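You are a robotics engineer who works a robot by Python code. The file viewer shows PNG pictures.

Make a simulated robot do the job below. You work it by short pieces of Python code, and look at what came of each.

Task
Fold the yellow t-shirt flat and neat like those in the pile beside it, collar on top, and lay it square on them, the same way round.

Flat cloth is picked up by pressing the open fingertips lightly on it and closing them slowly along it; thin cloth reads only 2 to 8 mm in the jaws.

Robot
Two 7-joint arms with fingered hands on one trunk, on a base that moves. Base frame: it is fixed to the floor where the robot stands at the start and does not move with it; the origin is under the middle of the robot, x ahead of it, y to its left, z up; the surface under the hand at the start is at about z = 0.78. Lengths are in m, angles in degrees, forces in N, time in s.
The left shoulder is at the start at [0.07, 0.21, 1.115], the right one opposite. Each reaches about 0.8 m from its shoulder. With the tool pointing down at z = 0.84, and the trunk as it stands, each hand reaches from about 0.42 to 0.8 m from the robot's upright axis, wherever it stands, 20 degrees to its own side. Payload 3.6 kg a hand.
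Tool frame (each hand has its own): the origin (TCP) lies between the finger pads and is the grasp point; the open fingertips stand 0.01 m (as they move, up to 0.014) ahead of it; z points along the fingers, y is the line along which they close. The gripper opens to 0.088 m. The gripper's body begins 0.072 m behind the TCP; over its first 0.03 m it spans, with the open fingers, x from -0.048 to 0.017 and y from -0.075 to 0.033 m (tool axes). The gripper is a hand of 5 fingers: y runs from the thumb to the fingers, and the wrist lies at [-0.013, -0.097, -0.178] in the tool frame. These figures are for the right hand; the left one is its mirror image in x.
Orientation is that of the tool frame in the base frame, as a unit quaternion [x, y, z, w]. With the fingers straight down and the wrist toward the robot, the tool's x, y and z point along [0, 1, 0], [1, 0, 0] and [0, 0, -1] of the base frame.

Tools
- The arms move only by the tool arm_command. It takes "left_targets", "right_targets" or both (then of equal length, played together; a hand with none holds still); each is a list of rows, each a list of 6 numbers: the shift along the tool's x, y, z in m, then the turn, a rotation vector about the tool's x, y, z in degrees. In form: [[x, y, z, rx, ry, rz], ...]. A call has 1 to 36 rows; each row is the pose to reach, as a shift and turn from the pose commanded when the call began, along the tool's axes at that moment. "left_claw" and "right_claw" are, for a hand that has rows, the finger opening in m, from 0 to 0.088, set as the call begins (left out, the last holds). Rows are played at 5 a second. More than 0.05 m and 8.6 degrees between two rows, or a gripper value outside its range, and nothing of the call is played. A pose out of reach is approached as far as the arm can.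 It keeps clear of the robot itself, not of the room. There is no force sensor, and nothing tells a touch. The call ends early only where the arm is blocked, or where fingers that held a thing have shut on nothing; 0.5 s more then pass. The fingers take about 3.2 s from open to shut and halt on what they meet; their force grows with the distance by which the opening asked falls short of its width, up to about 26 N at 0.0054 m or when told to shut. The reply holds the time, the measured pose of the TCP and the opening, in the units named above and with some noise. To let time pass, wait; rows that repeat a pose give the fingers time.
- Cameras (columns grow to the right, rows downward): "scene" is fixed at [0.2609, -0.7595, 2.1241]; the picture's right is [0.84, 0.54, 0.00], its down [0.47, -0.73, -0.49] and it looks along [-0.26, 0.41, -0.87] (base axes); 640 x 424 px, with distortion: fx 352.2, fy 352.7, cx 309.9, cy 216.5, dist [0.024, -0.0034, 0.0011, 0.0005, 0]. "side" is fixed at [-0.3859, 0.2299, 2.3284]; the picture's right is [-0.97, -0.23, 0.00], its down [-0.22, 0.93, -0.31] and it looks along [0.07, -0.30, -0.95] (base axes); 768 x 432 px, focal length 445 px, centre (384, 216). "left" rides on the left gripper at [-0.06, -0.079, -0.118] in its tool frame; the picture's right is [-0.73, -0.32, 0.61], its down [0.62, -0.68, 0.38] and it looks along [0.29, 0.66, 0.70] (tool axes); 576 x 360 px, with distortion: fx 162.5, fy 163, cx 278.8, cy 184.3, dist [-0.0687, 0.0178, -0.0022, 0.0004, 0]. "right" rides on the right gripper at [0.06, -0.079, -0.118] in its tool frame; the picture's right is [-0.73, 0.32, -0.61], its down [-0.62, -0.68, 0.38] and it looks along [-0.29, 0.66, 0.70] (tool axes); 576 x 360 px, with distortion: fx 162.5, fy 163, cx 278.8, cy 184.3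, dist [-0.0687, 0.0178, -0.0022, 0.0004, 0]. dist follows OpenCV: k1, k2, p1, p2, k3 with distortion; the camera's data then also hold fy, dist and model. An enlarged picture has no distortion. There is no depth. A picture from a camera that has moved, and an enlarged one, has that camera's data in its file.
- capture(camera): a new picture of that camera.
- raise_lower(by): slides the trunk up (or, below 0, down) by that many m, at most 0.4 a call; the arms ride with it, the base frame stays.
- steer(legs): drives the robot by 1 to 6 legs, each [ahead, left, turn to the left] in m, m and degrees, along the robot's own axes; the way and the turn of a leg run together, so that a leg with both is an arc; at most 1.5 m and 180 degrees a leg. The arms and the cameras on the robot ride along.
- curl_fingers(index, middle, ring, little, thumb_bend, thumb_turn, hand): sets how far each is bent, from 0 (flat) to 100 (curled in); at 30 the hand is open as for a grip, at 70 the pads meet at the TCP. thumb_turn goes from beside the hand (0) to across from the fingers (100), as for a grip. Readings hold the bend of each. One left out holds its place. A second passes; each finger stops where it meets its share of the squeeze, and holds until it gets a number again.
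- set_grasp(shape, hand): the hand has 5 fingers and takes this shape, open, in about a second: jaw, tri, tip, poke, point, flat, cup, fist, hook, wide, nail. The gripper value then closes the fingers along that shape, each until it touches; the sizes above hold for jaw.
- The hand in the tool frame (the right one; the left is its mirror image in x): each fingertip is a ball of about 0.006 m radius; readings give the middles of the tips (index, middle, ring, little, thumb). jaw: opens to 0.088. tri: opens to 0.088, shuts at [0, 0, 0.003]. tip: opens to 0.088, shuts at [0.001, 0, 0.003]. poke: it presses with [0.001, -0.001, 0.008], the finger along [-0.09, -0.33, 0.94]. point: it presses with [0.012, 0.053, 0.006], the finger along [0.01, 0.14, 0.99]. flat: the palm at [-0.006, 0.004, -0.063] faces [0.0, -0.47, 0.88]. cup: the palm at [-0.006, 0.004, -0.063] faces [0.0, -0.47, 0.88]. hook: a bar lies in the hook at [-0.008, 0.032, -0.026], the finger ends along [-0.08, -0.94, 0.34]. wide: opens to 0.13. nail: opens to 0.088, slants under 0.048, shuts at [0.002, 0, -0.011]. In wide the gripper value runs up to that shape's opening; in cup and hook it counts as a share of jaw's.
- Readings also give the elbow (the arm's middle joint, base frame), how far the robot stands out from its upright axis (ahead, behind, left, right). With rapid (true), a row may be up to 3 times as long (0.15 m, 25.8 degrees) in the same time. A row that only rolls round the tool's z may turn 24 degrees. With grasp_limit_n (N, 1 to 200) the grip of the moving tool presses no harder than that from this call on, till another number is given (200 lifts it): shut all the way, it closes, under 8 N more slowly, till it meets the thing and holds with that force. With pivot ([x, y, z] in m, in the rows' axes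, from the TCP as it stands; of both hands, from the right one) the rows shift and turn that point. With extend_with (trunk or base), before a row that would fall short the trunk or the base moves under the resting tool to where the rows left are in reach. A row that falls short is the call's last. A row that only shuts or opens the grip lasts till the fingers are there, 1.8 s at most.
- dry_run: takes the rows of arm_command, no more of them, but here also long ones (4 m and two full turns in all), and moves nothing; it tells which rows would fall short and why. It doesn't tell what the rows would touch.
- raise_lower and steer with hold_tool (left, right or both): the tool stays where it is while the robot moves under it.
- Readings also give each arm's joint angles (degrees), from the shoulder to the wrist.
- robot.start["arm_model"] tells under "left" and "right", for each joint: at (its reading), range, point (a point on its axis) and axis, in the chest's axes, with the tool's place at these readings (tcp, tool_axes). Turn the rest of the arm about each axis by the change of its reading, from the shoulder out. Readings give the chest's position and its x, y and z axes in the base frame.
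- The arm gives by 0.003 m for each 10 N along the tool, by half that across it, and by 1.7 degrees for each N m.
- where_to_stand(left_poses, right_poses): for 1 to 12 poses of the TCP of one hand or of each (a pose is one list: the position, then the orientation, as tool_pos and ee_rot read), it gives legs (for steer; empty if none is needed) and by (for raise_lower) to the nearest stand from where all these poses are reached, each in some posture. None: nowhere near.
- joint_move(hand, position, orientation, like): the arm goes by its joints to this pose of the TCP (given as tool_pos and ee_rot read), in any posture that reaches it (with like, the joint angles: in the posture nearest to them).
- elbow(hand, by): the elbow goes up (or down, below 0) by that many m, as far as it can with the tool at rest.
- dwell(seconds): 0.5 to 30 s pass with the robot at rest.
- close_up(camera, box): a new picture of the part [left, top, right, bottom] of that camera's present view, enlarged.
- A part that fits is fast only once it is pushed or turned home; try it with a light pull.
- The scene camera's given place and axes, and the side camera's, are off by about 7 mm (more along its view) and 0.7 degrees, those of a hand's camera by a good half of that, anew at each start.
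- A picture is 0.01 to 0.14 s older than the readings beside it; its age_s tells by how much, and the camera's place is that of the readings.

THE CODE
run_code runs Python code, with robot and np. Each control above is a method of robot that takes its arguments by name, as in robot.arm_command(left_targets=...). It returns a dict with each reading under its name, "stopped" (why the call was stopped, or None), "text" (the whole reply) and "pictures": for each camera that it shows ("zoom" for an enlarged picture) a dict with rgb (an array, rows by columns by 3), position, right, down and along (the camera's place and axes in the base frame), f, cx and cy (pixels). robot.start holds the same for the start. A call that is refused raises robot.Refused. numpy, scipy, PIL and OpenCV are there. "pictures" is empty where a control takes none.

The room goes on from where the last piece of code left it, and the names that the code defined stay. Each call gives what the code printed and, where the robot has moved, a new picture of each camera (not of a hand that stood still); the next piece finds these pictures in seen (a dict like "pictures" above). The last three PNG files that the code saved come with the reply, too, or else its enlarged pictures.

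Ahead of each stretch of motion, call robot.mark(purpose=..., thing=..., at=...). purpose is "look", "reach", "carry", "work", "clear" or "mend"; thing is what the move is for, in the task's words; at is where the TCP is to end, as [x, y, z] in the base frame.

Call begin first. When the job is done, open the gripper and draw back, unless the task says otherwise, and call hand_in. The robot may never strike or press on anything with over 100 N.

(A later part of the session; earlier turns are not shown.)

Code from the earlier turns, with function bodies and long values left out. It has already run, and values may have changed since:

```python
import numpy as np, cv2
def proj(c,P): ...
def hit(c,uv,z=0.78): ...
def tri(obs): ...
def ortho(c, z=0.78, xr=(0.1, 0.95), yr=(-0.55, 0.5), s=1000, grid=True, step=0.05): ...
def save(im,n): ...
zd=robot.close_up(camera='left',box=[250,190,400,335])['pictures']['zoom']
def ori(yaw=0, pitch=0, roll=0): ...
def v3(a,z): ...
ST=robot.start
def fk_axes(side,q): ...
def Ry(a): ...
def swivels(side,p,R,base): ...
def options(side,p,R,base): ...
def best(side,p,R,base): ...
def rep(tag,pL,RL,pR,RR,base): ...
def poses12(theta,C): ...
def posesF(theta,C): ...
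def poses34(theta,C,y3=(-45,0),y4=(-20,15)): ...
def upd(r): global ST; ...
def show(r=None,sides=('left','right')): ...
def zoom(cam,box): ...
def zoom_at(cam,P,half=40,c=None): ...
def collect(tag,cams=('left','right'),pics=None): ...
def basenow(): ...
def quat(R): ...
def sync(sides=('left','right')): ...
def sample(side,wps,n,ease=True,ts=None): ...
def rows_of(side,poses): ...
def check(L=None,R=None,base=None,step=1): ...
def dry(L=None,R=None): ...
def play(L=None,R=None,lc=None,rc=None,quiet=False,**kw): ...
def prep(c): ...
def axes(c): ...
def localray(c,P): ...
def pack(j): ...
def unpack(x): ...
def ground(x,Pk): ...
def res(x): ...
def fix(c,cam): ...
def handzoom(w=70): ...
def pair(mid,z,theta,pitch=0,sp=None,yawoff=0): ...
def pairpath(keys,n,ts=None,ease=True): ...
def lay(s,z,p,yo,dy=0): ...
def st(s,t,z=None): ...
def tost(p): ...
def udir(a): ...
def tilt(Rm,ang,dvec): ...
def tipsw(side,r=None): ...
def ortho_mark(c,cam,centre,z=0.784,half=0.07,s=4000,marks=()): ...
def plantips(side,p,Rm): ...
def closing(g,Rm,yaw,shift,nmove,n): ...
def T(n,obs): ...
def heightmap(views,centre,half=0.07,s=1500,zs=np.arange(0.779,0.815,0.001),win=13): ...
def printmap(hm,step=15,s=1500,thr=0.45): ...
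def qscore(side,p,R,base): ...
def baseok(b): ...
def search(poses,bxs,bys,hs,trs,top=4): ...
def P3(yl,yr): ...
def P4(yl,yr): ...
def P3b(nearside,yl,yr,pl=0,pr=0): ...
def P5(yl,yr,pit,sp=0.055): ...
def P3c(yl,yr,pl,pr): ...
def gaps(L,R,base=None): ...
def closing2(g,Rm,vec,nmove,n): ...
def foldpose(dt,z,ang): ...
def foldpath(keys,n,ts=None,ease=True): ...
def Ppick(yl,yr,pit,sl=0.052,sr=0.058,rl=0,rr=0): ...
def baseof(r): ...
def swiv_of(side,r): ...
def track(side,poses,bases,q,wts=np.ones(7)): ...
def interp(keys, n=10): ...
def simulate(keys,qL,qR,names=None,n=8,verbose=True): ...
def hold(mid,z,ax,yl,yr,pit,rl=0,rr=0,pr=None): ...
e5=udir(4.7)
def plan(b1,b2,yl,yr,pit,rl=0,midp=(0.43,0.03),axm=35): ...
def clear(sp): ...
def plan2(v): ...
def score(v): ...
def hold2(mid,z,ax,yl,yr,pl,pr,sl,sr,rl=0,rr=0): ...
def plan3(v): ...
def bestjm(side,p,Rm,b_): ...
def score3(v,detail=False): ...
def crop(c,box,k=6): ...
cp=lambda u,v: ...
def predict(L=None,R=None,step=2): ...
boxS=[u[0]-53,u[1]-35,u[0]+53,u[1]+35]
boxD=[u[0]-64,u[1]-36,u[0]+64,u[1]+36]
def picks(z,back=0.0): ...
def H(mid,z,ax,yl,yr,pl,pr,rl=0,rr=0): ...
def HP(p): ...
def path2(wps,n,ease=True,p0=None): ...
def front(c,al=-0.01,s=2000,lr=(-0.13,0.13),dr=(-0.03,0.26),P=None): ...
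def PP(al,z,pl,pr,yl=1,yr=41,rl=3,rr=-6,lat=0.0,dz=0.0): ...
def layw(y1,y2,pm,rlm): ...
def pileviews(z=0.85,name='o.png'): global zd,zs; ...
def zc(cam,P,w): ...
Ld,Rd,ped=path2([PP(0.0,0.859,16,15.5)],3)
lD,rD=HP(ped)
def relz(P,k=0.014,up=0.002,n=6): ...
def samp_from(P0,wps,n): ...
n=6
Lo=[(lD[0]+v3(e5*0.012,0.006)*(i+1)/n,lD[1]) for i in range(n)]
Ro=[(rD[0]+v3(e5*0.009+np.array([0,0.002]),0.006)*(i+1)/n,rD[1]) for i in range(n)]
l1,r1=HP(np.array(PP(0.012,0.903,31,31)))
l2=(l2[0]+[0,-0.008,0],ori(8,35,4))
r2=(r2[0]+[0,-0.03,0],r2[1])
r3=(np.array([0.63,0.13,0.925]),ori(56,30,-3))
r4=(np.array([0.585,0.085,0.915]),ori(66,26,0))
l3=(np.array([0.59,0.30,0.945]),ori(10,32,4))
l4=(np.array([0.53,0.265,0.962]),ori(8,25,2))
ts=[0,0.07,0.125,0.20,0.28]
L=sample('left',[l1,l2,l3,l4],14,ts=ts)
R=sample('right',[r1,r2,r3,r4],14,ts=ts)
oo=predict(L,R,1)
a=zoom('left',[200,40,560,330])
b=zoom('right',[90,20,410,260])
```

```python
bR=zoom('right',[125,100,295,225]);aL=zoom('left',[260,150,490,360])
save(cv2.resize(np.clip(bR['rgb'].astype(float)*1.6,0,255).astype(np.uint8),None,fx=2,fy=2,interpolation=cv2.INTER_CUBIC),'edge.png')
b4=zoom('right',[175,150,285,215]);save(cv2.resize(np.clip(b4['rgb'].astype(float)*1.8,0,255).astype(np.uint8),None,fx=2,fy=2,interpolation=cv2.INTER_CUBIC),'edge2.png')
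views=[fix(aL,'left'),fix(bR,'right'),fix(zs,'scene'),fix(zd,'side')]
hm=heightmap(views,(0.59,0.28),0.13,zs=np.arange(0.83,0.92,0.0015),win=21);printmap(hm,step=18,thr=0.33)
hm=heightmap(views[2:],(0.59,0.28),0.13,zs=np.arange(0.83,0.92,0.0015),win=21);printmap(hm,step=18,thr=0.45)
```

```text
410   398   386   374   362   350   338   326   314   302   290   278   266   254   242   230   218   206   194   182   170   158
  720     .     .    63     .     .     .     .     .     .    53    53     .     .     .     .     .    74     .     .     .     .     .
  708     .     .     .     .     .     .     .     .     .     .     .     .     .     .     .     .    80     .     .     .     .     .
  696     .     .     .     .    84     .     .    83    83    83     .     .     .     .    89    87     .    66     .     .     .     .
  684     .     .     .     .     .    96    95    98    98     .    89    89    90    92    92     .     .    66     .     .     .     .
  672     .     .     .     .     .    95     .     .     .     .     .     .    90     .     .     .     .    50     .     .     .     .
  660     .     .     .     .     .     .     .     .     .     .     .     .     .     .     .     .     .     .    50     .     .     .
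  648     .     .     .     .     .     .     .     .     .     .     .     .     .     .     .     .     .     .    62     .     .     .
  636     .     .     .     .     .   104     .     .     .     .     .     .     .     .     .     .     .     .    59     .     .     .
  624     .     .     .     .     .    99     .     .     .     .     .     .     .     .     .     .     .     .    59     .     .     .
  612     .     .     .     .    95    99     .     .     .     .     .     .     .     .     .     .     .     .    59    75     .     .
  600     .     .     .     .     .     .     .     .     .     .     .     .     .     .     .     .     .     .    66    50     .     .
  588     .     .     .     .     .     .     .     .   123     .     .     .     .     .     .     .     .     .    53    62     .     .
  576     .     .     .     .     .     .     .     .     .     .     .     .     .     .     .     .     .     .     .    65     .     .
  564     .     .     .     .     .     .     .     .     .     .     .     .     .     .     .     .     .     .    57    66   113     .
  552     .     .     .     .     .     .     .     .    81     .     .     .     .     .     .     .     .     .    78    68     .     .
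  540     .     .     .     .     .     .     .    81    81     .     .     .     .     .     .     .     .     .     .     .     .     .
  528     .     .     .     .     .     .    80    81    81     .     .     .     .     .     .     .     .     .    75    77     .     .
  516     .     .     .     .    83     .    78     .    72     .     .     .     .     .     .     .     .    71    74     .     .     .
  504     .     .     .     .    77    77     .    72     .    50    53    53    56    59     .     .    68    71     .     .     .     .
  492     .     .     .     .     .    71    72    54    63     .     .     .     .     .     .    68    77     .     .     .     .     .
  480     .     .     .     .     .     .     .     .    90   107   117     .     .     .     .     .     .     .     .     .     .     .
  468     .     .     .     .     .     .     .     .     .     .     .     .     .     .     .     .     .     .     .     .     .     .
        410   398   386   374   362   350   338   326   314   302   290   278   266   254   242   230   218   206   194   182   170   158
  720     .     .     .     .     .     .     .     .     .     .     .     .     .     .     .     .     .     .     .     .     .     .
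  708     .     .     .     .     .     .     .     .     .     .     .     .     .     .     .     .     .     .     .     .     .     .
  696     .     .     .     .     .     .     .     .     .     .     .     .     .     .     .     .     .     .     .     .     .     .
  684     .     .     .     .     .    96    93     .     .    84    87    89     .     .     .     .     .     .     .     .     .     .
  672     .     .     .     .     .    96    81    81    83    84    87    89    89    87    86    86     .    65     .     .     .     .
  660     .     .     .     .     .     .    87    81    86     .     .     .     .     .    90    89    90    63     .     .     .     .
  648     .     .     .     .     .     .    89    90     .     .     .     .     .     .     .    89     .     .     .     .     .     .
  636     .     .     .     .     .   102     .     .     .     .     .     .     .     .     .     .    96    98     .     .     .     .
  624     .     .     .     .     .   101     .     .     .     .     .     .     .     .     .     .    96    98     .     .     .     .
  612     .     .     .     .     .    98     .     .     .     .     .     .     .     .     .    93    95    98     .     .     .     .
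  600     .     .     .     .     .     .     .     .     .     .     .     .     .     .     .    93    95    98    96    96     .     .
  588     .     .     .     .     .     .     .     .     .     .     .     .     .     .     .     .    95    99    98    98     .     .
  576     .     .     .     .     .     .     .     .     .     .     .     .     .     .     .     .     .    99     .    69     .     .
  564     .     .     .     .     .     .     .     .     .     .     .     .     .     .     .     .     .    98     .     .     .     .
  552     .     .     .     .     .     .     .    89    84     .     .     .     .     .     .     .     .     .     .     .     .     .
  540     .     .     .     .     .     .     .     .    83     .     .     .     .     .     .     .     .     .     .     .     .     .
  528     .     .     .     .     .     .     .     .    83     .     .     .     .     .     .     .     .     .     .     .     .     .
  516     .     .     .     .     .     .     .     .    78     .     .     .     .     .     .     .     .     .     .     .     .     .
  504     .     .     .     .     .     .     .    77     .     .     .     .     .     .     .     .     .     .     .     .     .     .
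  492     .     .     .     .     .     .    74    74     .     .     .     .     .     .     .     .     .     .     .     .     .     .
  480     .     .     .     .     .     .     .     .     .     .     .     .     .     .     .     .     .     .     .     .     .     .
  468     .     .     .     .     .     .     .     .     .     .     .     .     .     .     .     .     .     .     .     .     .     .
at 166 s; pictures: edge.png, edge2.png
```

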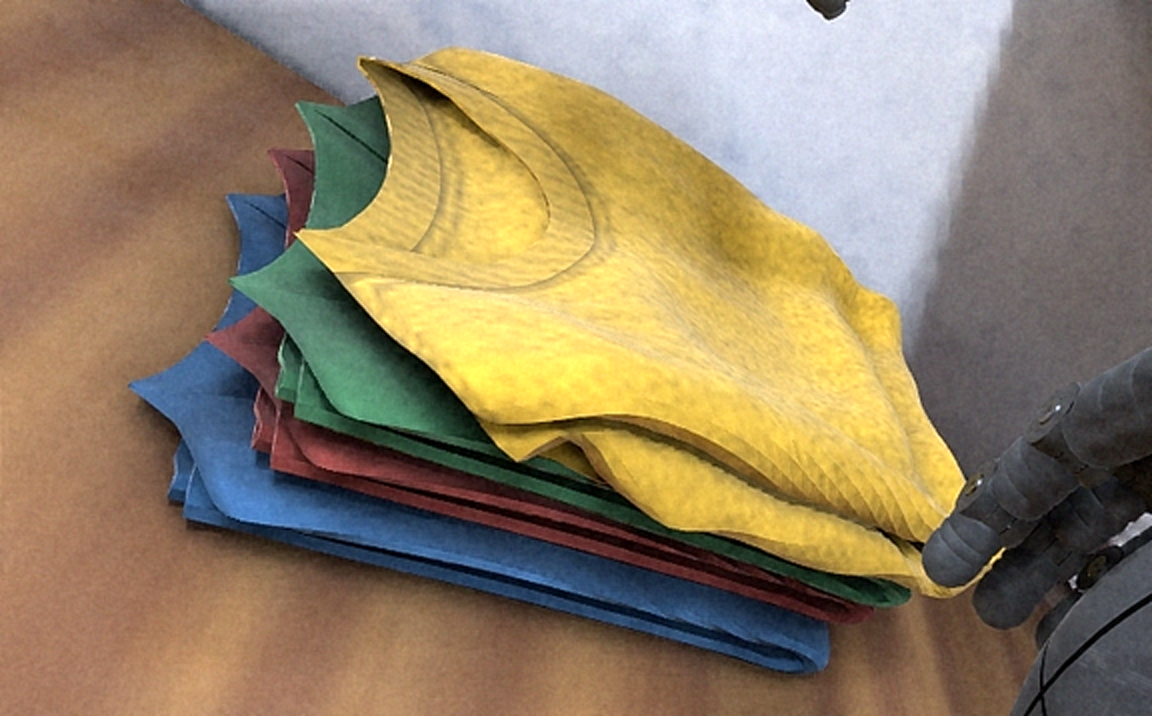

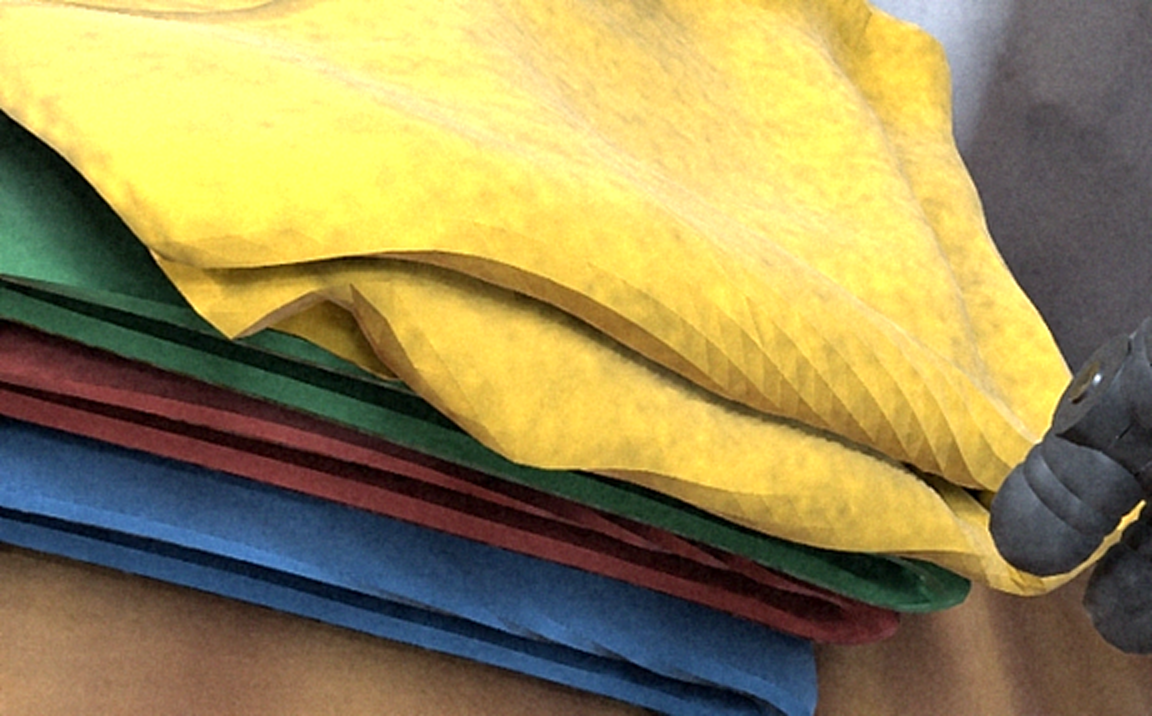

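```python
PALM=np.array([-0.006,0.004,-0.063])
def flatpose(side,palm,yaw,pitch=28,roll=0):
    Rm=ori(yaw,pitch,roll);P=PALM*([-1,1,1] if side=='left' else 1); return np.array(palm,float)-Rm@P,Rm
def campos(side,P): return P[0]+P[1]@np.array([0.06 if side=='right' else -0.06,-0.079,-0.118])
for yaw in (60,70,80):
    P=flatpose('right',(0.56,0.04,0.845),yaw);print(yaw,np.round(P[0],3),'cam',np.round(campos('right',P),3),'tip',np.round(P[0]+P[1]@[-0.009,0.089,-0.016],3))
    R=sample('right',[P],8);oo=predict(None,R,2);print(np.round(oo['right'][-1]['q']),np.round(oo['right'][-1]['E'],3))
    P2=flatpose('right',(0.585,0.215,0.86),yaw);R=sample('right',[P,(P2[0]+[0,0,0.04],P2[1]),P2],16);oo=predict(None,R,2);print(np.round(oo['right'][-1]['q']),np.round(oo['right'][-1]['E'],3))
```

```text
60 [0.568 0.066 0.787] cam [ 0.453 -0.013  0.855] tip [0.611 0.123 0.843]
right 90/j31/l91 87/j32/l94 85/j31/l98 83/j31/l88
[ 62.  32. -97. 108.  -8. -50.  85.] [ 0.576 -0.358  0.976]
right 89/j31/l89 86/j32/l93 84/j31/l89 83/j31/l103 82/j33/s136 83/j29/s108 84/j26/s103 82/j24/s130
[ 68.   1. -94.  64.   6. -37.  79.] [ 0.529 -0.195  0.991]
70 [0.563 0.067 0.787] cam [ 0.464 -0.031  0.855] tip [0.596 0.13  0.843]
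right 90/j31/l89 88/j33/l88 87/j35/l89 85/j37/l83
[ 62.  35. -96. 107.  -5. -37.  80.] [ 0.579 -0.371  0.982]
right 90/j31/l87 87/j33/l87 86/j37/l87 86/j40/l103 87/j42/s126 90/j31/s94 91/j27/s91 88/j26/s120
[ 71.   3. -98.  63.  11. -25.  75.] [ 0.539 -0.201  1.003]
80 [0.559 0.067 0.787] cam [ 0.478 -0.046  0.855] tip [0.58  0.135 0.843]
right 91/j32/l87 90/j34/l83 89/j37/l83 88/j40/l84
[ 64.  37. -97. 104.  -0. -24.  72.] [ 0.583 -0.377  0.991]
right 90/j31/l85 89/j34/l83 88/j38/l85 89/j41/l91 92/j46/s127 99/j32/s85 102/j27/s78 97/j26/s109
[  75.    3. -105.   60.   17.  -11.   72.] [ 0.545 -0.198  1.022]
at 166 s; pictures: none, as the robot has not moved
```

```python
robot.mark(purpose='reach',thing='top of the yellow t-shirt, to pat it flat',at=[0.59,0.24,0.81])
r=upd(robot.set_grasp(shape='flat',hand='right'));show(r,['right']);t=np.array(r['right_fingertips']);print(t,r['right_shape'])
nrm=np.array([0,-0.47,0.88]);print('below palm plane',np.round((t-PALM)@nrm*1000,1))
a=zoom('left',[330,0,576,160]);save(a['rgb'],'cross.png')
```

```text
stopped None clock 166.9 base [0.1309, -0.2188, 31.1] chest [0.1321, -0.2161, 1.1086]
right [0.5839, 0.0858, 0.9151] [66.1 26.  -0.2] w 0.0807 q [83.0, 34.3, -96.1, 113.7, 21.0, -47.7, 73.4] el [0.604, -0.351, 1.073] bend [6.0, 6.0, 7.0, 14.0, 72.0, 26.0]
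[[ 0.0092  0.0767 -0.0159]
 [-0.009   0.0824 -0.01  ]
 [-0.0265  0.075  -0.0138]
 [-0.0453  0.0567 -0.0242]
 [ 0.0372  0.044  -0.0381]] flat
below palm plane [7.3 9.8 9.9 9.4 3.1]
at 167 s; pictures: scene, right, side, cross.png
```

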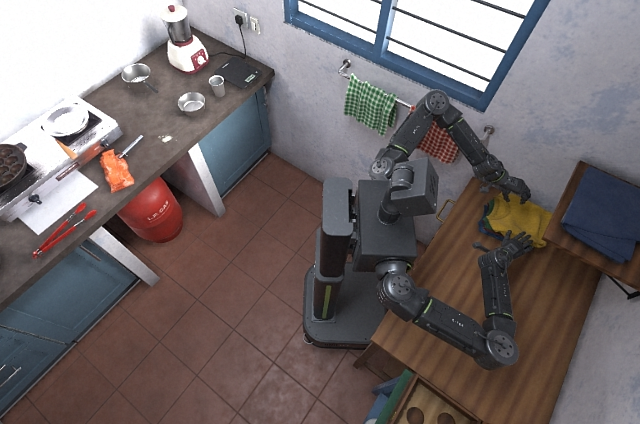

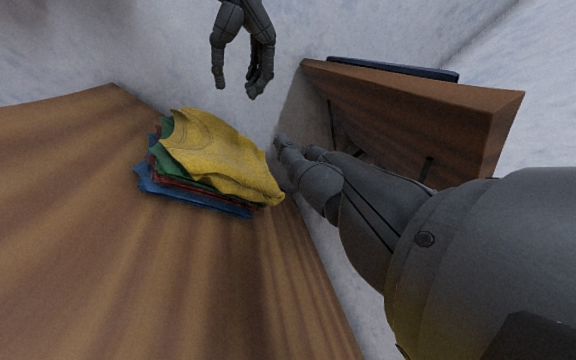

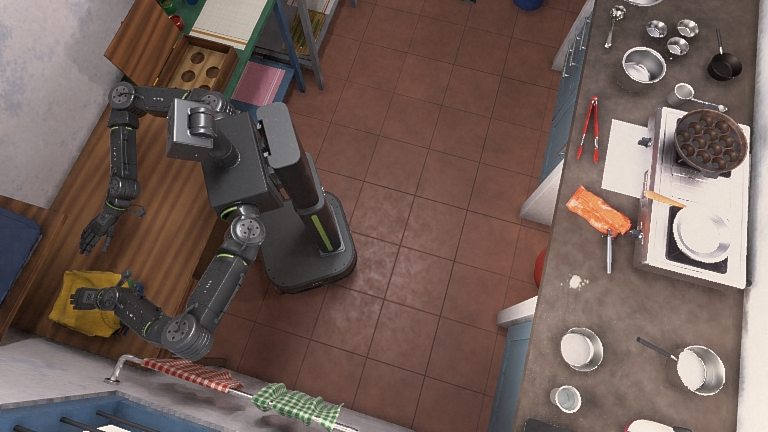

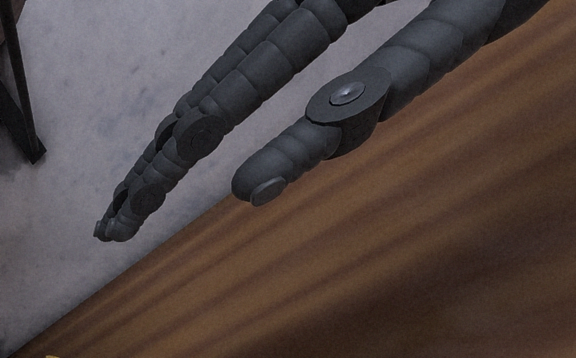

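```python
P=flatpose('right',(0.555,0.045,0.848),68,32);print(np.round(campos('right',P),3),np.round(P[0]+np.array(ST['right_fingertips'])@P[1].T,3))
R=sample('right',[P],7);predict(None,R,1)
robot.mark(purpose='look',thing='underside of the yellow t-shirt (hem end)',at=[float(x) for x in P[0]])
r=play(None,R)
c=robot.capture(camera='right')['pictures']['right'];u=proj(fix(c,'right'),np.array([0.56,0.2,0.845]));print(u)
def bright(c,g=1.7,f=2): return cv2.resize(np.clip(255*((c['rgb']/255.)**0.8)*g,0,255).astype(np.uint8),None,fx=f,fy=f,interpolation=cv2.INTER_CUBIC)
e1=zoom('right',[u[0]-100,u[1]-62,u[0]+100,u[1]+62]);save(bright(e1,1.3),'edge.png')
u=proj(fix(c,'right'),np.array([0.535,0.2,0.845]))
e2=zoom('right',[u[0]-48,u[1]-30,u[0]+48,u[1]+30]);save(bright(e2,1.5),'edge2.png')
```

```text
[ 0.457 -0.023  0.851] [[0.573 0.131 0.847]
 [0.593 0.132 0.845]
 [0.606 0.117 0.844]
 [0.616 0.091 0.843]
 [0.533 0.105 0.848]]
right 91/j31/s87 89/j31/l90 88/j32/l90 86/j33/l91 85/j34/l93 83/j36/l84 82/j37/l76
stopped None clock 169.5 base [0.1309, -0.2188, 31.1] chest [0.132, -0.2161, 1.1086]
right [0.5603, 0.0771, 0.7924] [68.  32.  -0.3] w 0.0 q [59.3, 33.6, -94.5, 107.3, -13.2, -40.7, 83.7] el [0.573, -0.367, 0.968] bend [0.0, 0.0, 0.0, 0.0, 70.0, 0.0]
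  err mm right [-0.4  2.  -0.1] tips [[0.0105, 0.0814, -0.021], [-0.0091, 0.0895, -0.0164], [-0.0264, 0.0819, -0.0202], [-0.0463, 0.0644, -0.0289], [0.0342, 0.0474, -0.0401]]
[271.3575 128.503 ]
at 170 s; pictures: scene, right, side, edge.png, edge2.png
```

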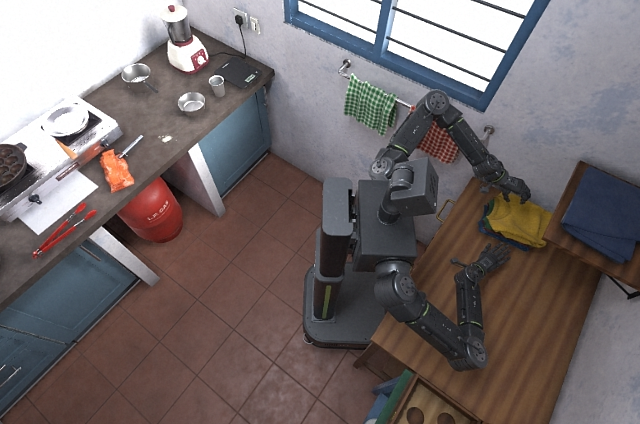

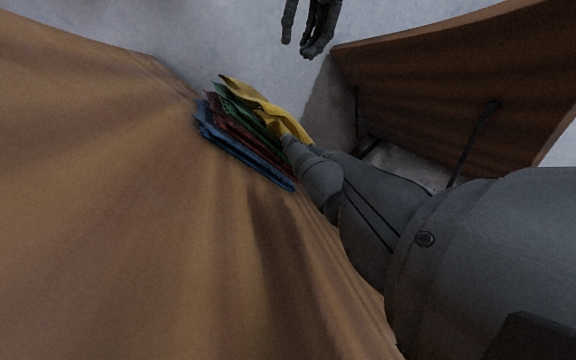

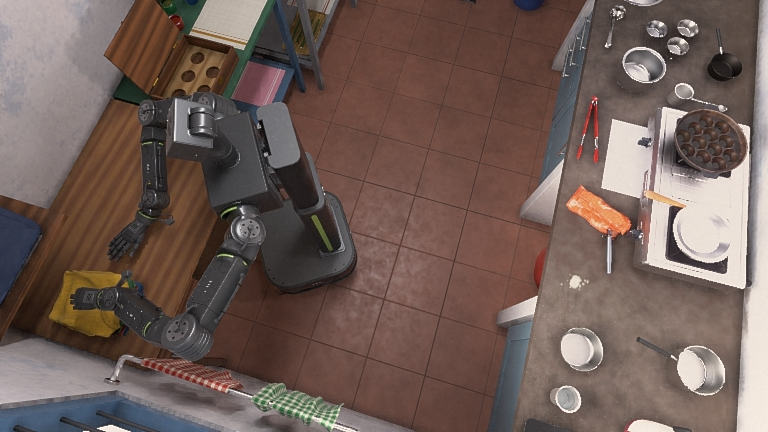

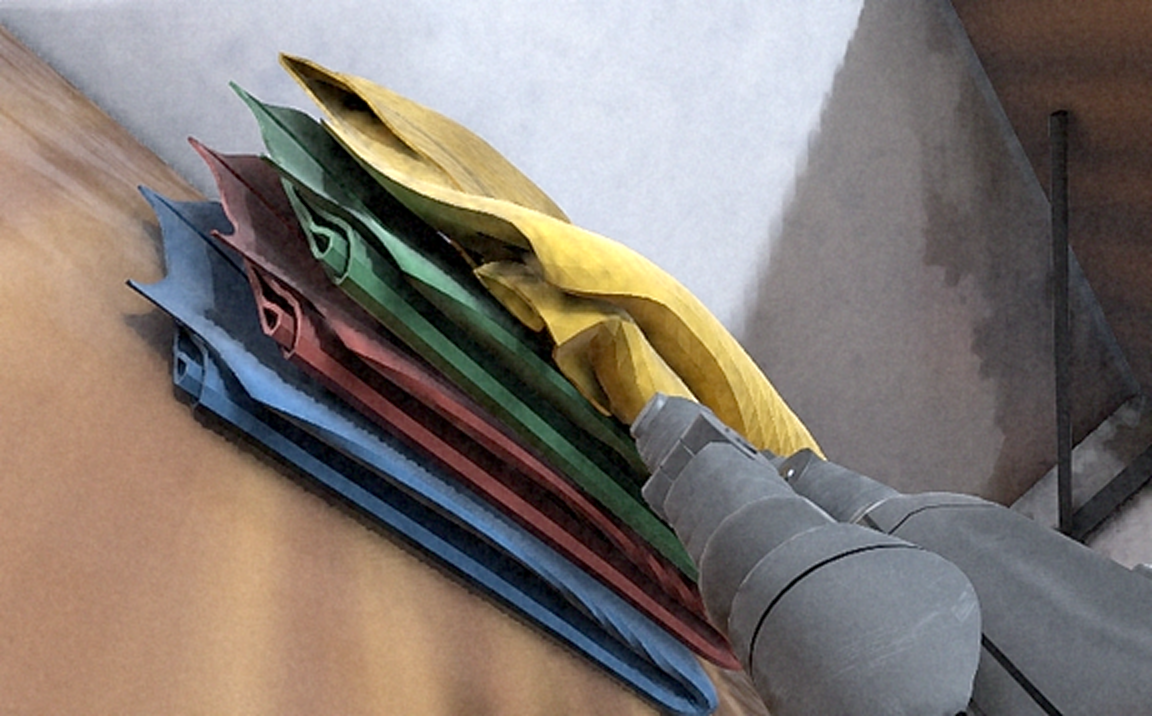

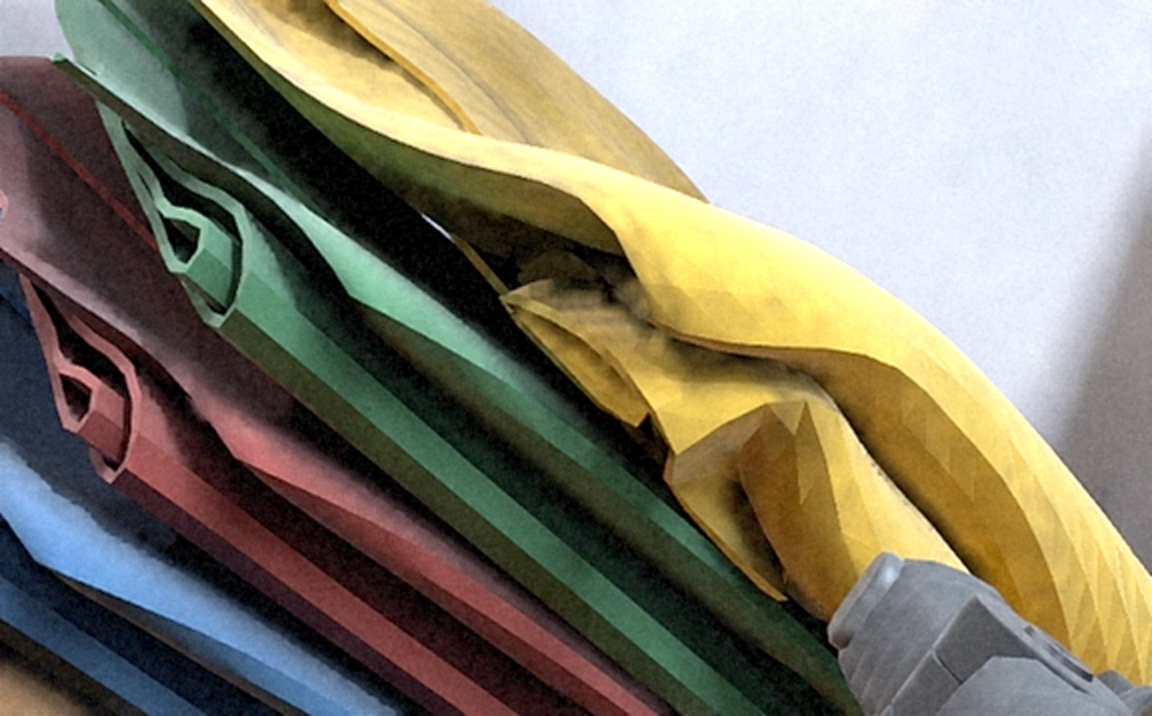

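```python
def levelview(c,target,f=3500,W=1300,Hh=560,g=1.6):
    c=fix(c,'right') if 'fixed' not in c else c
    o=np.array(c['position']);al=np.array(target)-o;al/=np.linalg.norm(al);rt=np.cross(al,[0,0,1]);rt/=np.linalg.norm(rt);dn=np.cross(al,rt)
    U,V=np.meshgrid(np.arange(W)-W/2,np.arange(Hh)-Hh/2)
    X=o+al+U[...,None]/f*rt+V[...,None]/f*dn
    uv=np.nan_to_num(proj(c,X).astype(np.float32),nan=-10)
    im=cv2.remap(np.ascontiguousarray(c['rgb']),uv[...,0],uv[...,1],cv2.INTER_CUBIC)
    return np.clip(255*((im/255.)**0.7)*g,0,255).astype(np.uint8)
ims=[]
for k in range(6):
    e=zoom('right',[u[0]-48,u[1]-30,u[0]+48,u[1]+30]);ims.append(e['rgb'].astype(float))
e2m=dict(e);e2m['rgb']=np.mean(ims,0).astype(np.uint8)
save(levelview(e2m,[0.54,0.2,0.845],f=3600,g=1.3),'lv.png')
E2=fix(e2,'right');B4=fix(b4,'right')
for nm,ua,ub in [('tip',(668,462),(235,337)),('kink',(803,404),(352,288)),('low end',(781,600),(388,378)),('shoulder',(657,322),(160,255))]:
    p,er=tri([(E2,np.array(ua)/2),(B4,np.array(ub)/2)]);print(nm,np.round(p,4),np.round(er,4))
for nm,ua in [('lens a',(505,300)),('lens b',(645,425)),('far edge',(440,228))]:
    for z in (0.832,0.838,0.844): print(nm,z,np.round(hit(E2,np.array(ua)/2,z),3))
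```

```text
tip [0.5414 0.1774 0.8446] [0.0001 0.0001]
kink [0.5488 0.1775 0.8592] [0.0001 0.0001]
low end [0.565  0.1845 0.842 ] [0.0014 0.0014]
shoulder [0.5282 0.1739 0.8542] [0.001 0.001]
lens a 0.832 [0.616 0.506 0.832]
lens a 0.838 [0.57  0.354 0.838]
lens a 0.844 [0.525 0.202 0.844]
lens b 0.832 [0.689 0.563 0.832]
lens b 0.838 [0.623 0.394 0.838]
lens b 0.844 [0.556 0.226 0.844]
far edge 0.832 [0.603 0.552 0.832]
far edge 0.838 [0.561 0.387 0.838]
far edge 0.844 [0.519 0.221 0.844]
at 170 s; pictures: lv.png
```

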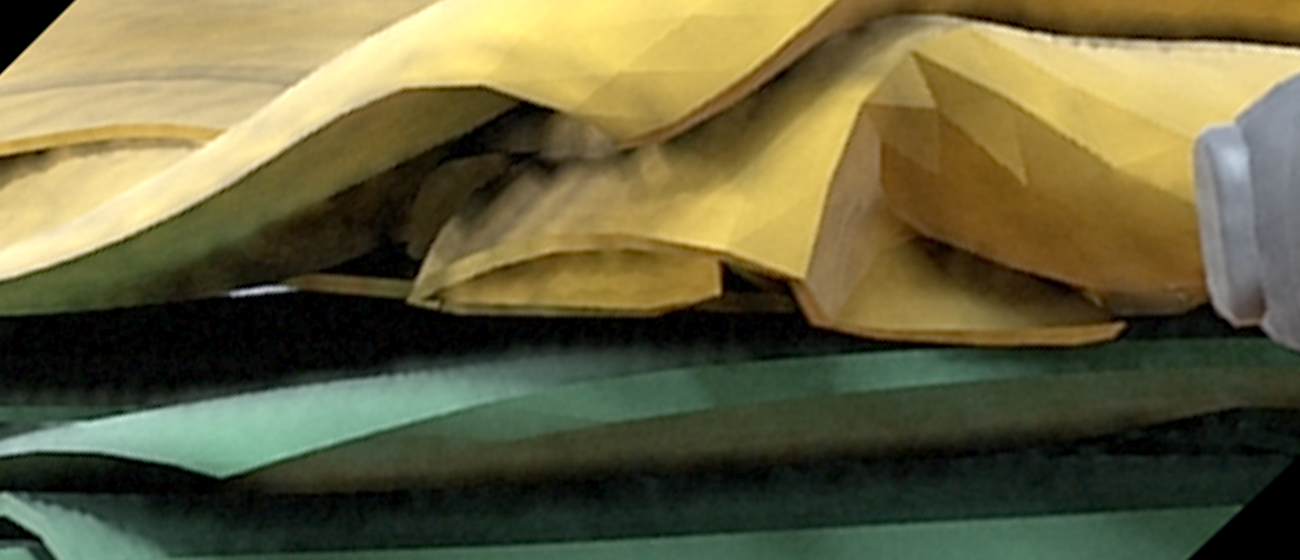

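```python
def FP(x,y,z,yaw=78,pitch=31,roll=0): return flatpose('right',(x,y,z),yaw,pitch,roll)
Pa=FP(0.572,0.208,0.856)
R=sample('right',[FP(0.559,0.075,0.885,70),FP(0.567,0.16,0.899,76),FP(0.572,0.206,0.888),Pa],13)
L=sample('left',[(np.array([0.455,0.25,0.99]),ori(6,20,0))],13)
oo=predict(L,R,1);dry(L,R)
print('cam',np.round(campos('right',Pa),3));print(np.round(Pa[0]+np.array(ST['right_fingertips'])@Pa[1].T,3))
print(np.round([(p[0]+p[1]@np.array(ST['right_fingertips'][1]))[1:] for p in R],3).tolist())
```

```text
left 116/j9/r86 116/j7/r85 116/j6/r85 117/j4/r85 117/j2/r86 117/j0/r87 116/j0/r88 114/j0/r89 113/j0/r91 111/j0/r92 110/j0/r93 109/j0/r94 108/j0/r94
right 83/j37/l84 84/j37/l96 85/j38/l107 85/j40/l116 86/j43/l128 87/j47/s125 88/j43/s112 89/j40/s103 90/j35/s99 91/j31/s101 90/j30/s106 88/j29/s120 87/j28/s131
gap [211, 201, 188, 177, 165, 154, 144, 138, 136, 139, 147, 162, 176]
DRY: every row is in reach
cam [0.487 0.124 0.86 ]
[[0.574 0.297 0.86 ]
 [0.595 0.303 0.86 ]
 [0.61  0.291 0.859]
 [0.626 0.267 0.858]
 [0.543 0.264 0.859]]
[[0.14, 0.863], [0.148, 0.875], [0.159, 0.886], [0.173, 0.892], [0.191, 0.896], [0.211, 0.9], [0.232, 0.902], [0.253, 0.903], [0.276, 0.901], [0.295, 0.896], [0.301, 0.889], [0.302, 0.874], [0.303, 0.86]]
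at 170 s; pictures: scene, side
```

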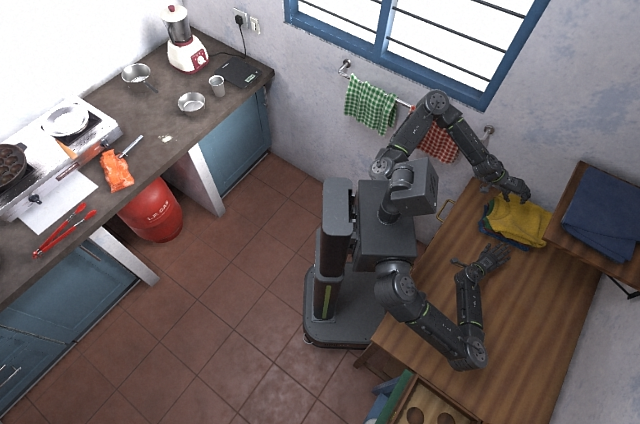

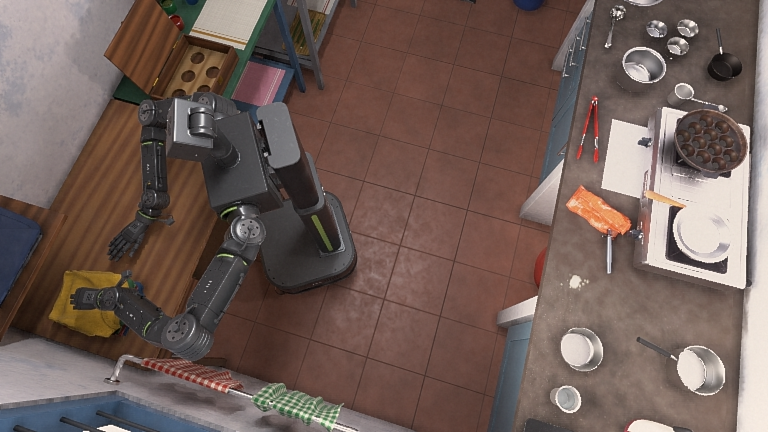

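```python
Pa=FP(0.570,0.208,0.856)
R=sample('right',[FP(0.558,0.07,0.887,70),FP(0.566,0.16,0.903,76),FP(0.570,0.206,0.890),Pa],14)
L=sample('left',[(np.array([0.465,0.255,0.99]),ori(5,20,0))],14)
robot.mark(purpose='work',thing='yellow t-shirt: pat it flat',at=[float(x) for x in Pa[0]])
r=play(L,R)
pileviews()
aL=zoom('left',[230,110,480,330]);bR=zoom('right',[100,20,340,200])
save(np.hstack([bright(aL,1.2,1),bright(bR,1.2,1)]),'cross.png')
```

```text
stopped None clock 172.8 base [0.1309, -0.2188, 31.1] chest [0.1311, -0.2159, 1.108]
left [0.4638, 0.2563, 0.9902] [ 5.2 20.4 -0.4] w 0.0332 q [126.9, 72.2, -128.8, 121.5, 64.3, -29.9, 40.1] el [0.022, 0.295, 1.163] bend [55.0, 55.0, 56.0, 56.0, 55.0, 100.0]
right [0.5694, 0.2388, 0.8017] [78.3 30.9 -0.3] w 0.0 q [69.3, 5.6, -97.5, 66.7, 5.0, -17.7, 74.7] el [0.545, -0.215, 0.996] bend [0.0, 0.0, 0.0, 0.0, 70.0, 0.0]
  err mm left [-1.2  1.3  0.2] tips [[-0.0046, 0.0218, 0.003], [0.0087, 0.0223, 0.0028], [0.0235, 0.0225, -0.0006], [0.0355, 0.0236, -0.0102], [-0.0004, -0.0239, 0.0017]]
  err mm right [-0.8  1.2  1.8] tips [[0.0105, 0.0814, -0.021], [-0.0091, 0.0895, -0.0164], [-0.0264, 0.0819, -0.0202], [-0.0463, 0.0644, -0.0289], [0.0342, 0.0474, -0.0405]]
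at 173 s; pictures: scene, right, left, side, o.png, cross.png
```

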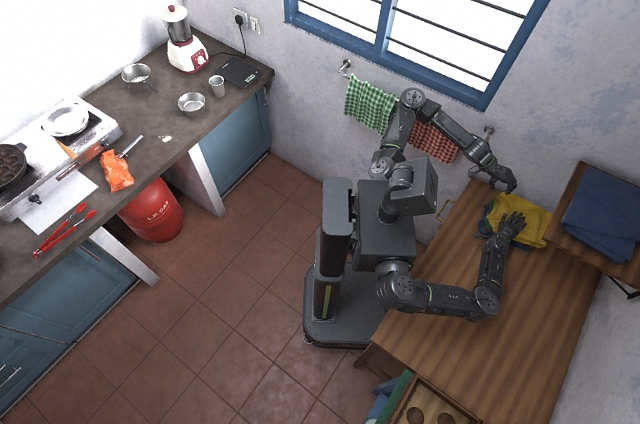

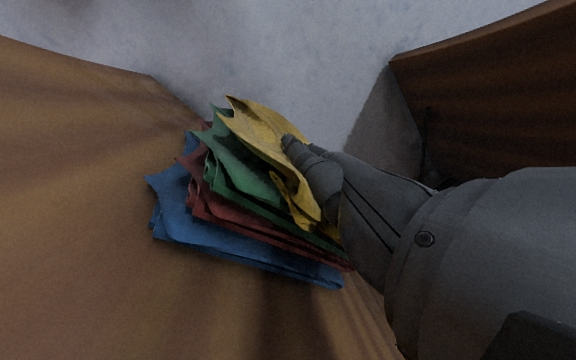

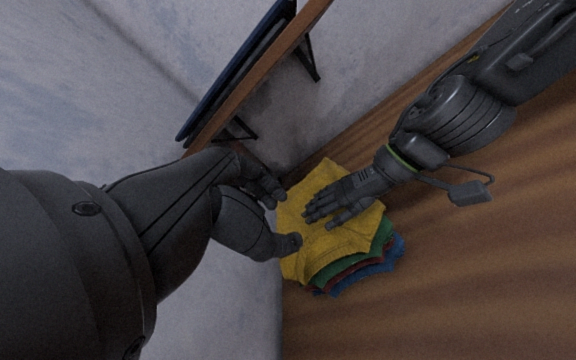

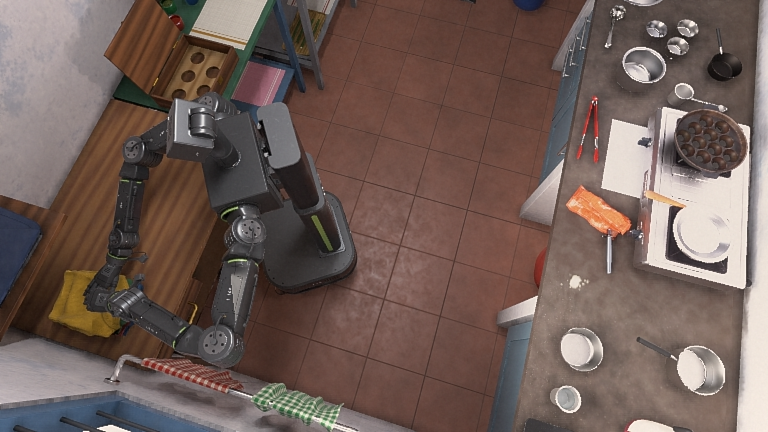

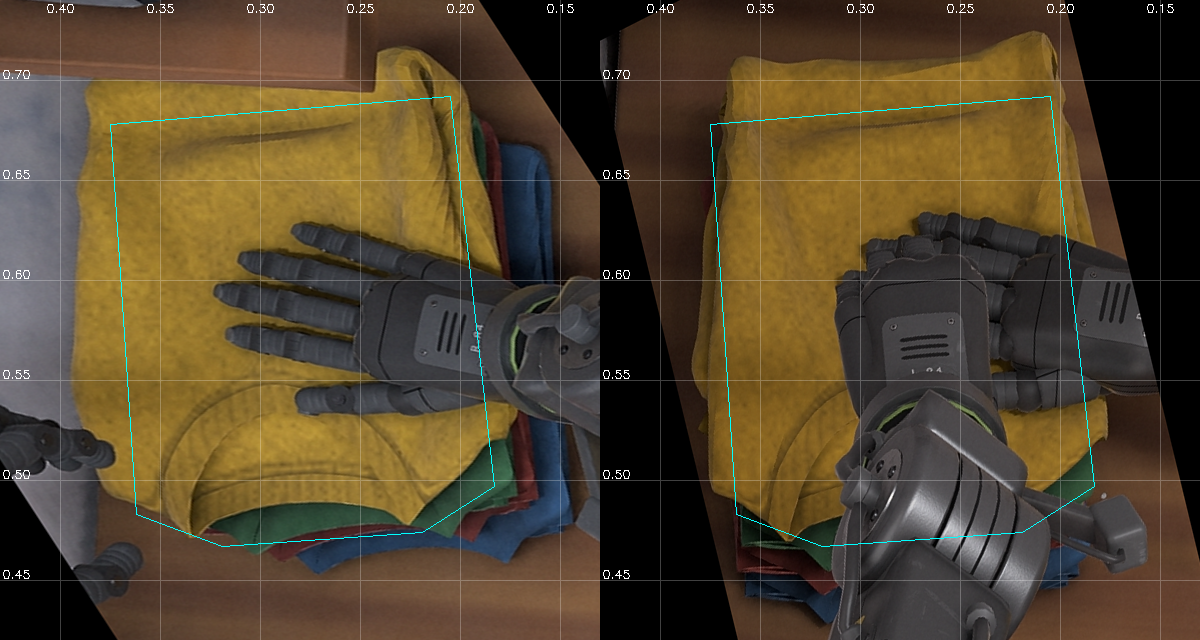

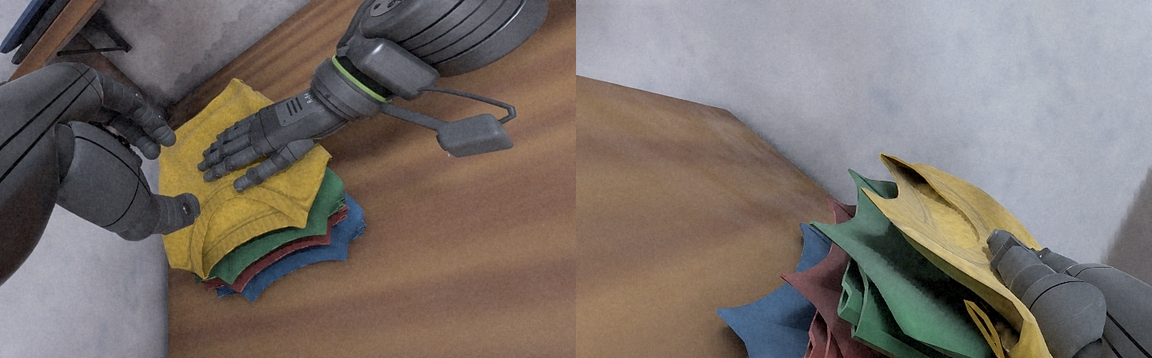

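```python
def avgzoom(cam,box,n=4):
    ims=[]
    for k in range(n):
        e=zoom(cam,box);ims.append(e['rgb'].astype(float))
    e=dict(e);e['rgb']=np.mean(ims,0).astype(np.uint8);return e
e=avgzoom('right',[170,85,380,275])
save(levelview(e,[0.54,0.215,0.842],f=1100,W=1300,Hh=620,g=1.35),'lv.png')
```

```text
at 173 s; pictures: lv.png
```

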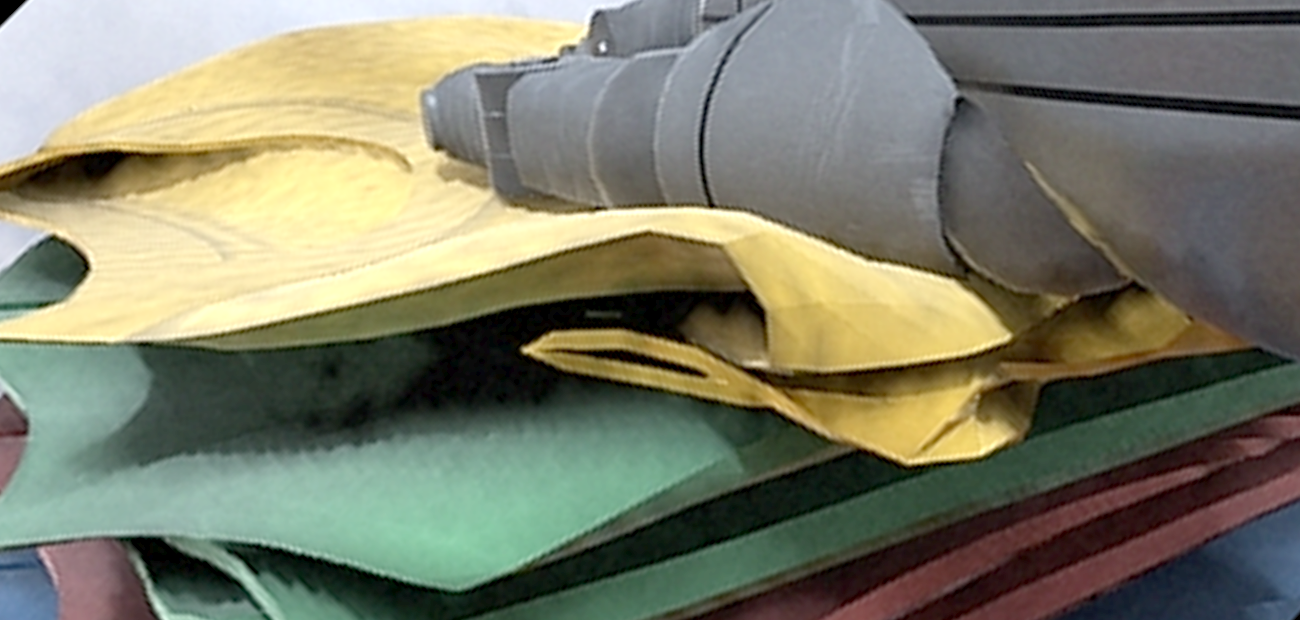

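```python
def feats(tag):
    global zs,zd
    zs=zoom('scene',boxS);zd=zoom('side',boxD);FE[tag]=(zs,zd)
FE={};feats('p1');e_p1=e
P1=(Pa[0]-v3(e5*0.008,0)+[0,0,0.0005],Pa[1])
R=sample('right',[P1],4)
robot.mark(purpose='work',thing='yellow t-shirt: square it on the pile',at=[float(x) for x in Pa[0]-v3(e5*0.015,0)])
r=play(None,R)
pileviews();feats('p2')
e=avgzoom('right',[170,85,380,275])
save(levelview(e,[0.54,0.215,0.842],f=1100,W=1300,Hh=620,g=1.35),'lv.png')
def flow(c0,c1,cam,pts,z=0.86,w=0.012):
    out=[]
    for p in pts:
        A_=ortho(fix(c0,cam),z,(p[0]-w,p[0]+w),(p[1]-w,p[1]+w),2000,False);B_=ortho(fix(c1,cam),z,(p[0]-w-0.025,p[0]+w+0.025),(p[1]-w-0.025,p[1]+w+0.025),2000,False)
        m=cv2.matchTemplate(B_,A_,cv2.TM_CCOEFF_NORMED);_,mx,_,loc=cv2.minMaxLoc(m);out.append((p,round((50-loc[1])/2,1),round((50-loc[0])/2,1),round(mx,2)))
    return out
print(flow(FE['p1'][0],FE['p2'][0],'scene',[(0.478,0.332),(0.487,0.228),(0.54,0.32),(0.705,0.228),(0.67,0.29),(0.465,0.28),(0.66,0.165)]))
print(flow(FE['p1'][1],FE['p2'][1],'side',[(0.478,0.335),(0.705,0.355),(0.71,0.215),(0.55,0.378),(0.495,0.37),(0.45,0.33)]))
```

```text
stopped None clock 174.1 base [0.1309, -0.2188, 31.1] chest [0.1316, -0.2157, 1.1079]
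right [0.5624, 0.2387, 0.8016] [78.3 30.9 -0.2] w 0.0 q [69.0, 5.7, -97.2, 68.1, 4.8, -19.1, 74.6] el [0.544, -0.216, 0.994] bend [0.0, 0.0, 0.0, 0.0, 70.0, 0.0]
  err mm right [0.2 1.7 1.2] tips [[0.0105, 0.0814, -0.021], [-0.0091, 0.0895, -0.0164], [-0.0264, 0.0819, -0.0202], [-0.0463, 0.0644, -0.0289], [0.0342, 0.0474, -0.0405]]
[((0.478, 0.332), -1.5, 2.0, 0.93), ((0.487, 0.228), -2.5, 2.0, 0.93), ((0.54, 0.32), -2.0, 1.0, 0.95), ((0.705, 0.228), -2.0, 0.0, 0.97), ((0.67, 0.29), -1.5, -0.5, 0.91), ((0.465, 0.28), 0.0, 0.0, 0.99), ((0.66, 0.165), 0.0, 0.0, 0.99)]
[((0.478, 0.335), -1.5, 1.5, 0.96), ((0.705, 0.355), 0.0, -0.5, 0.99), ((0.71, 0.215), -2.0, -2.0, 0.96), ((0.55, 0.378), -0.5, 0.5, 0.98), ((0.495, 0.37), -1.5, 1.0, 0.98), ((0.45, 0.33), 0.0, 0.0, 0.99)]
at 174 s; pictures: scene, right, side, o.png, lv.png
```

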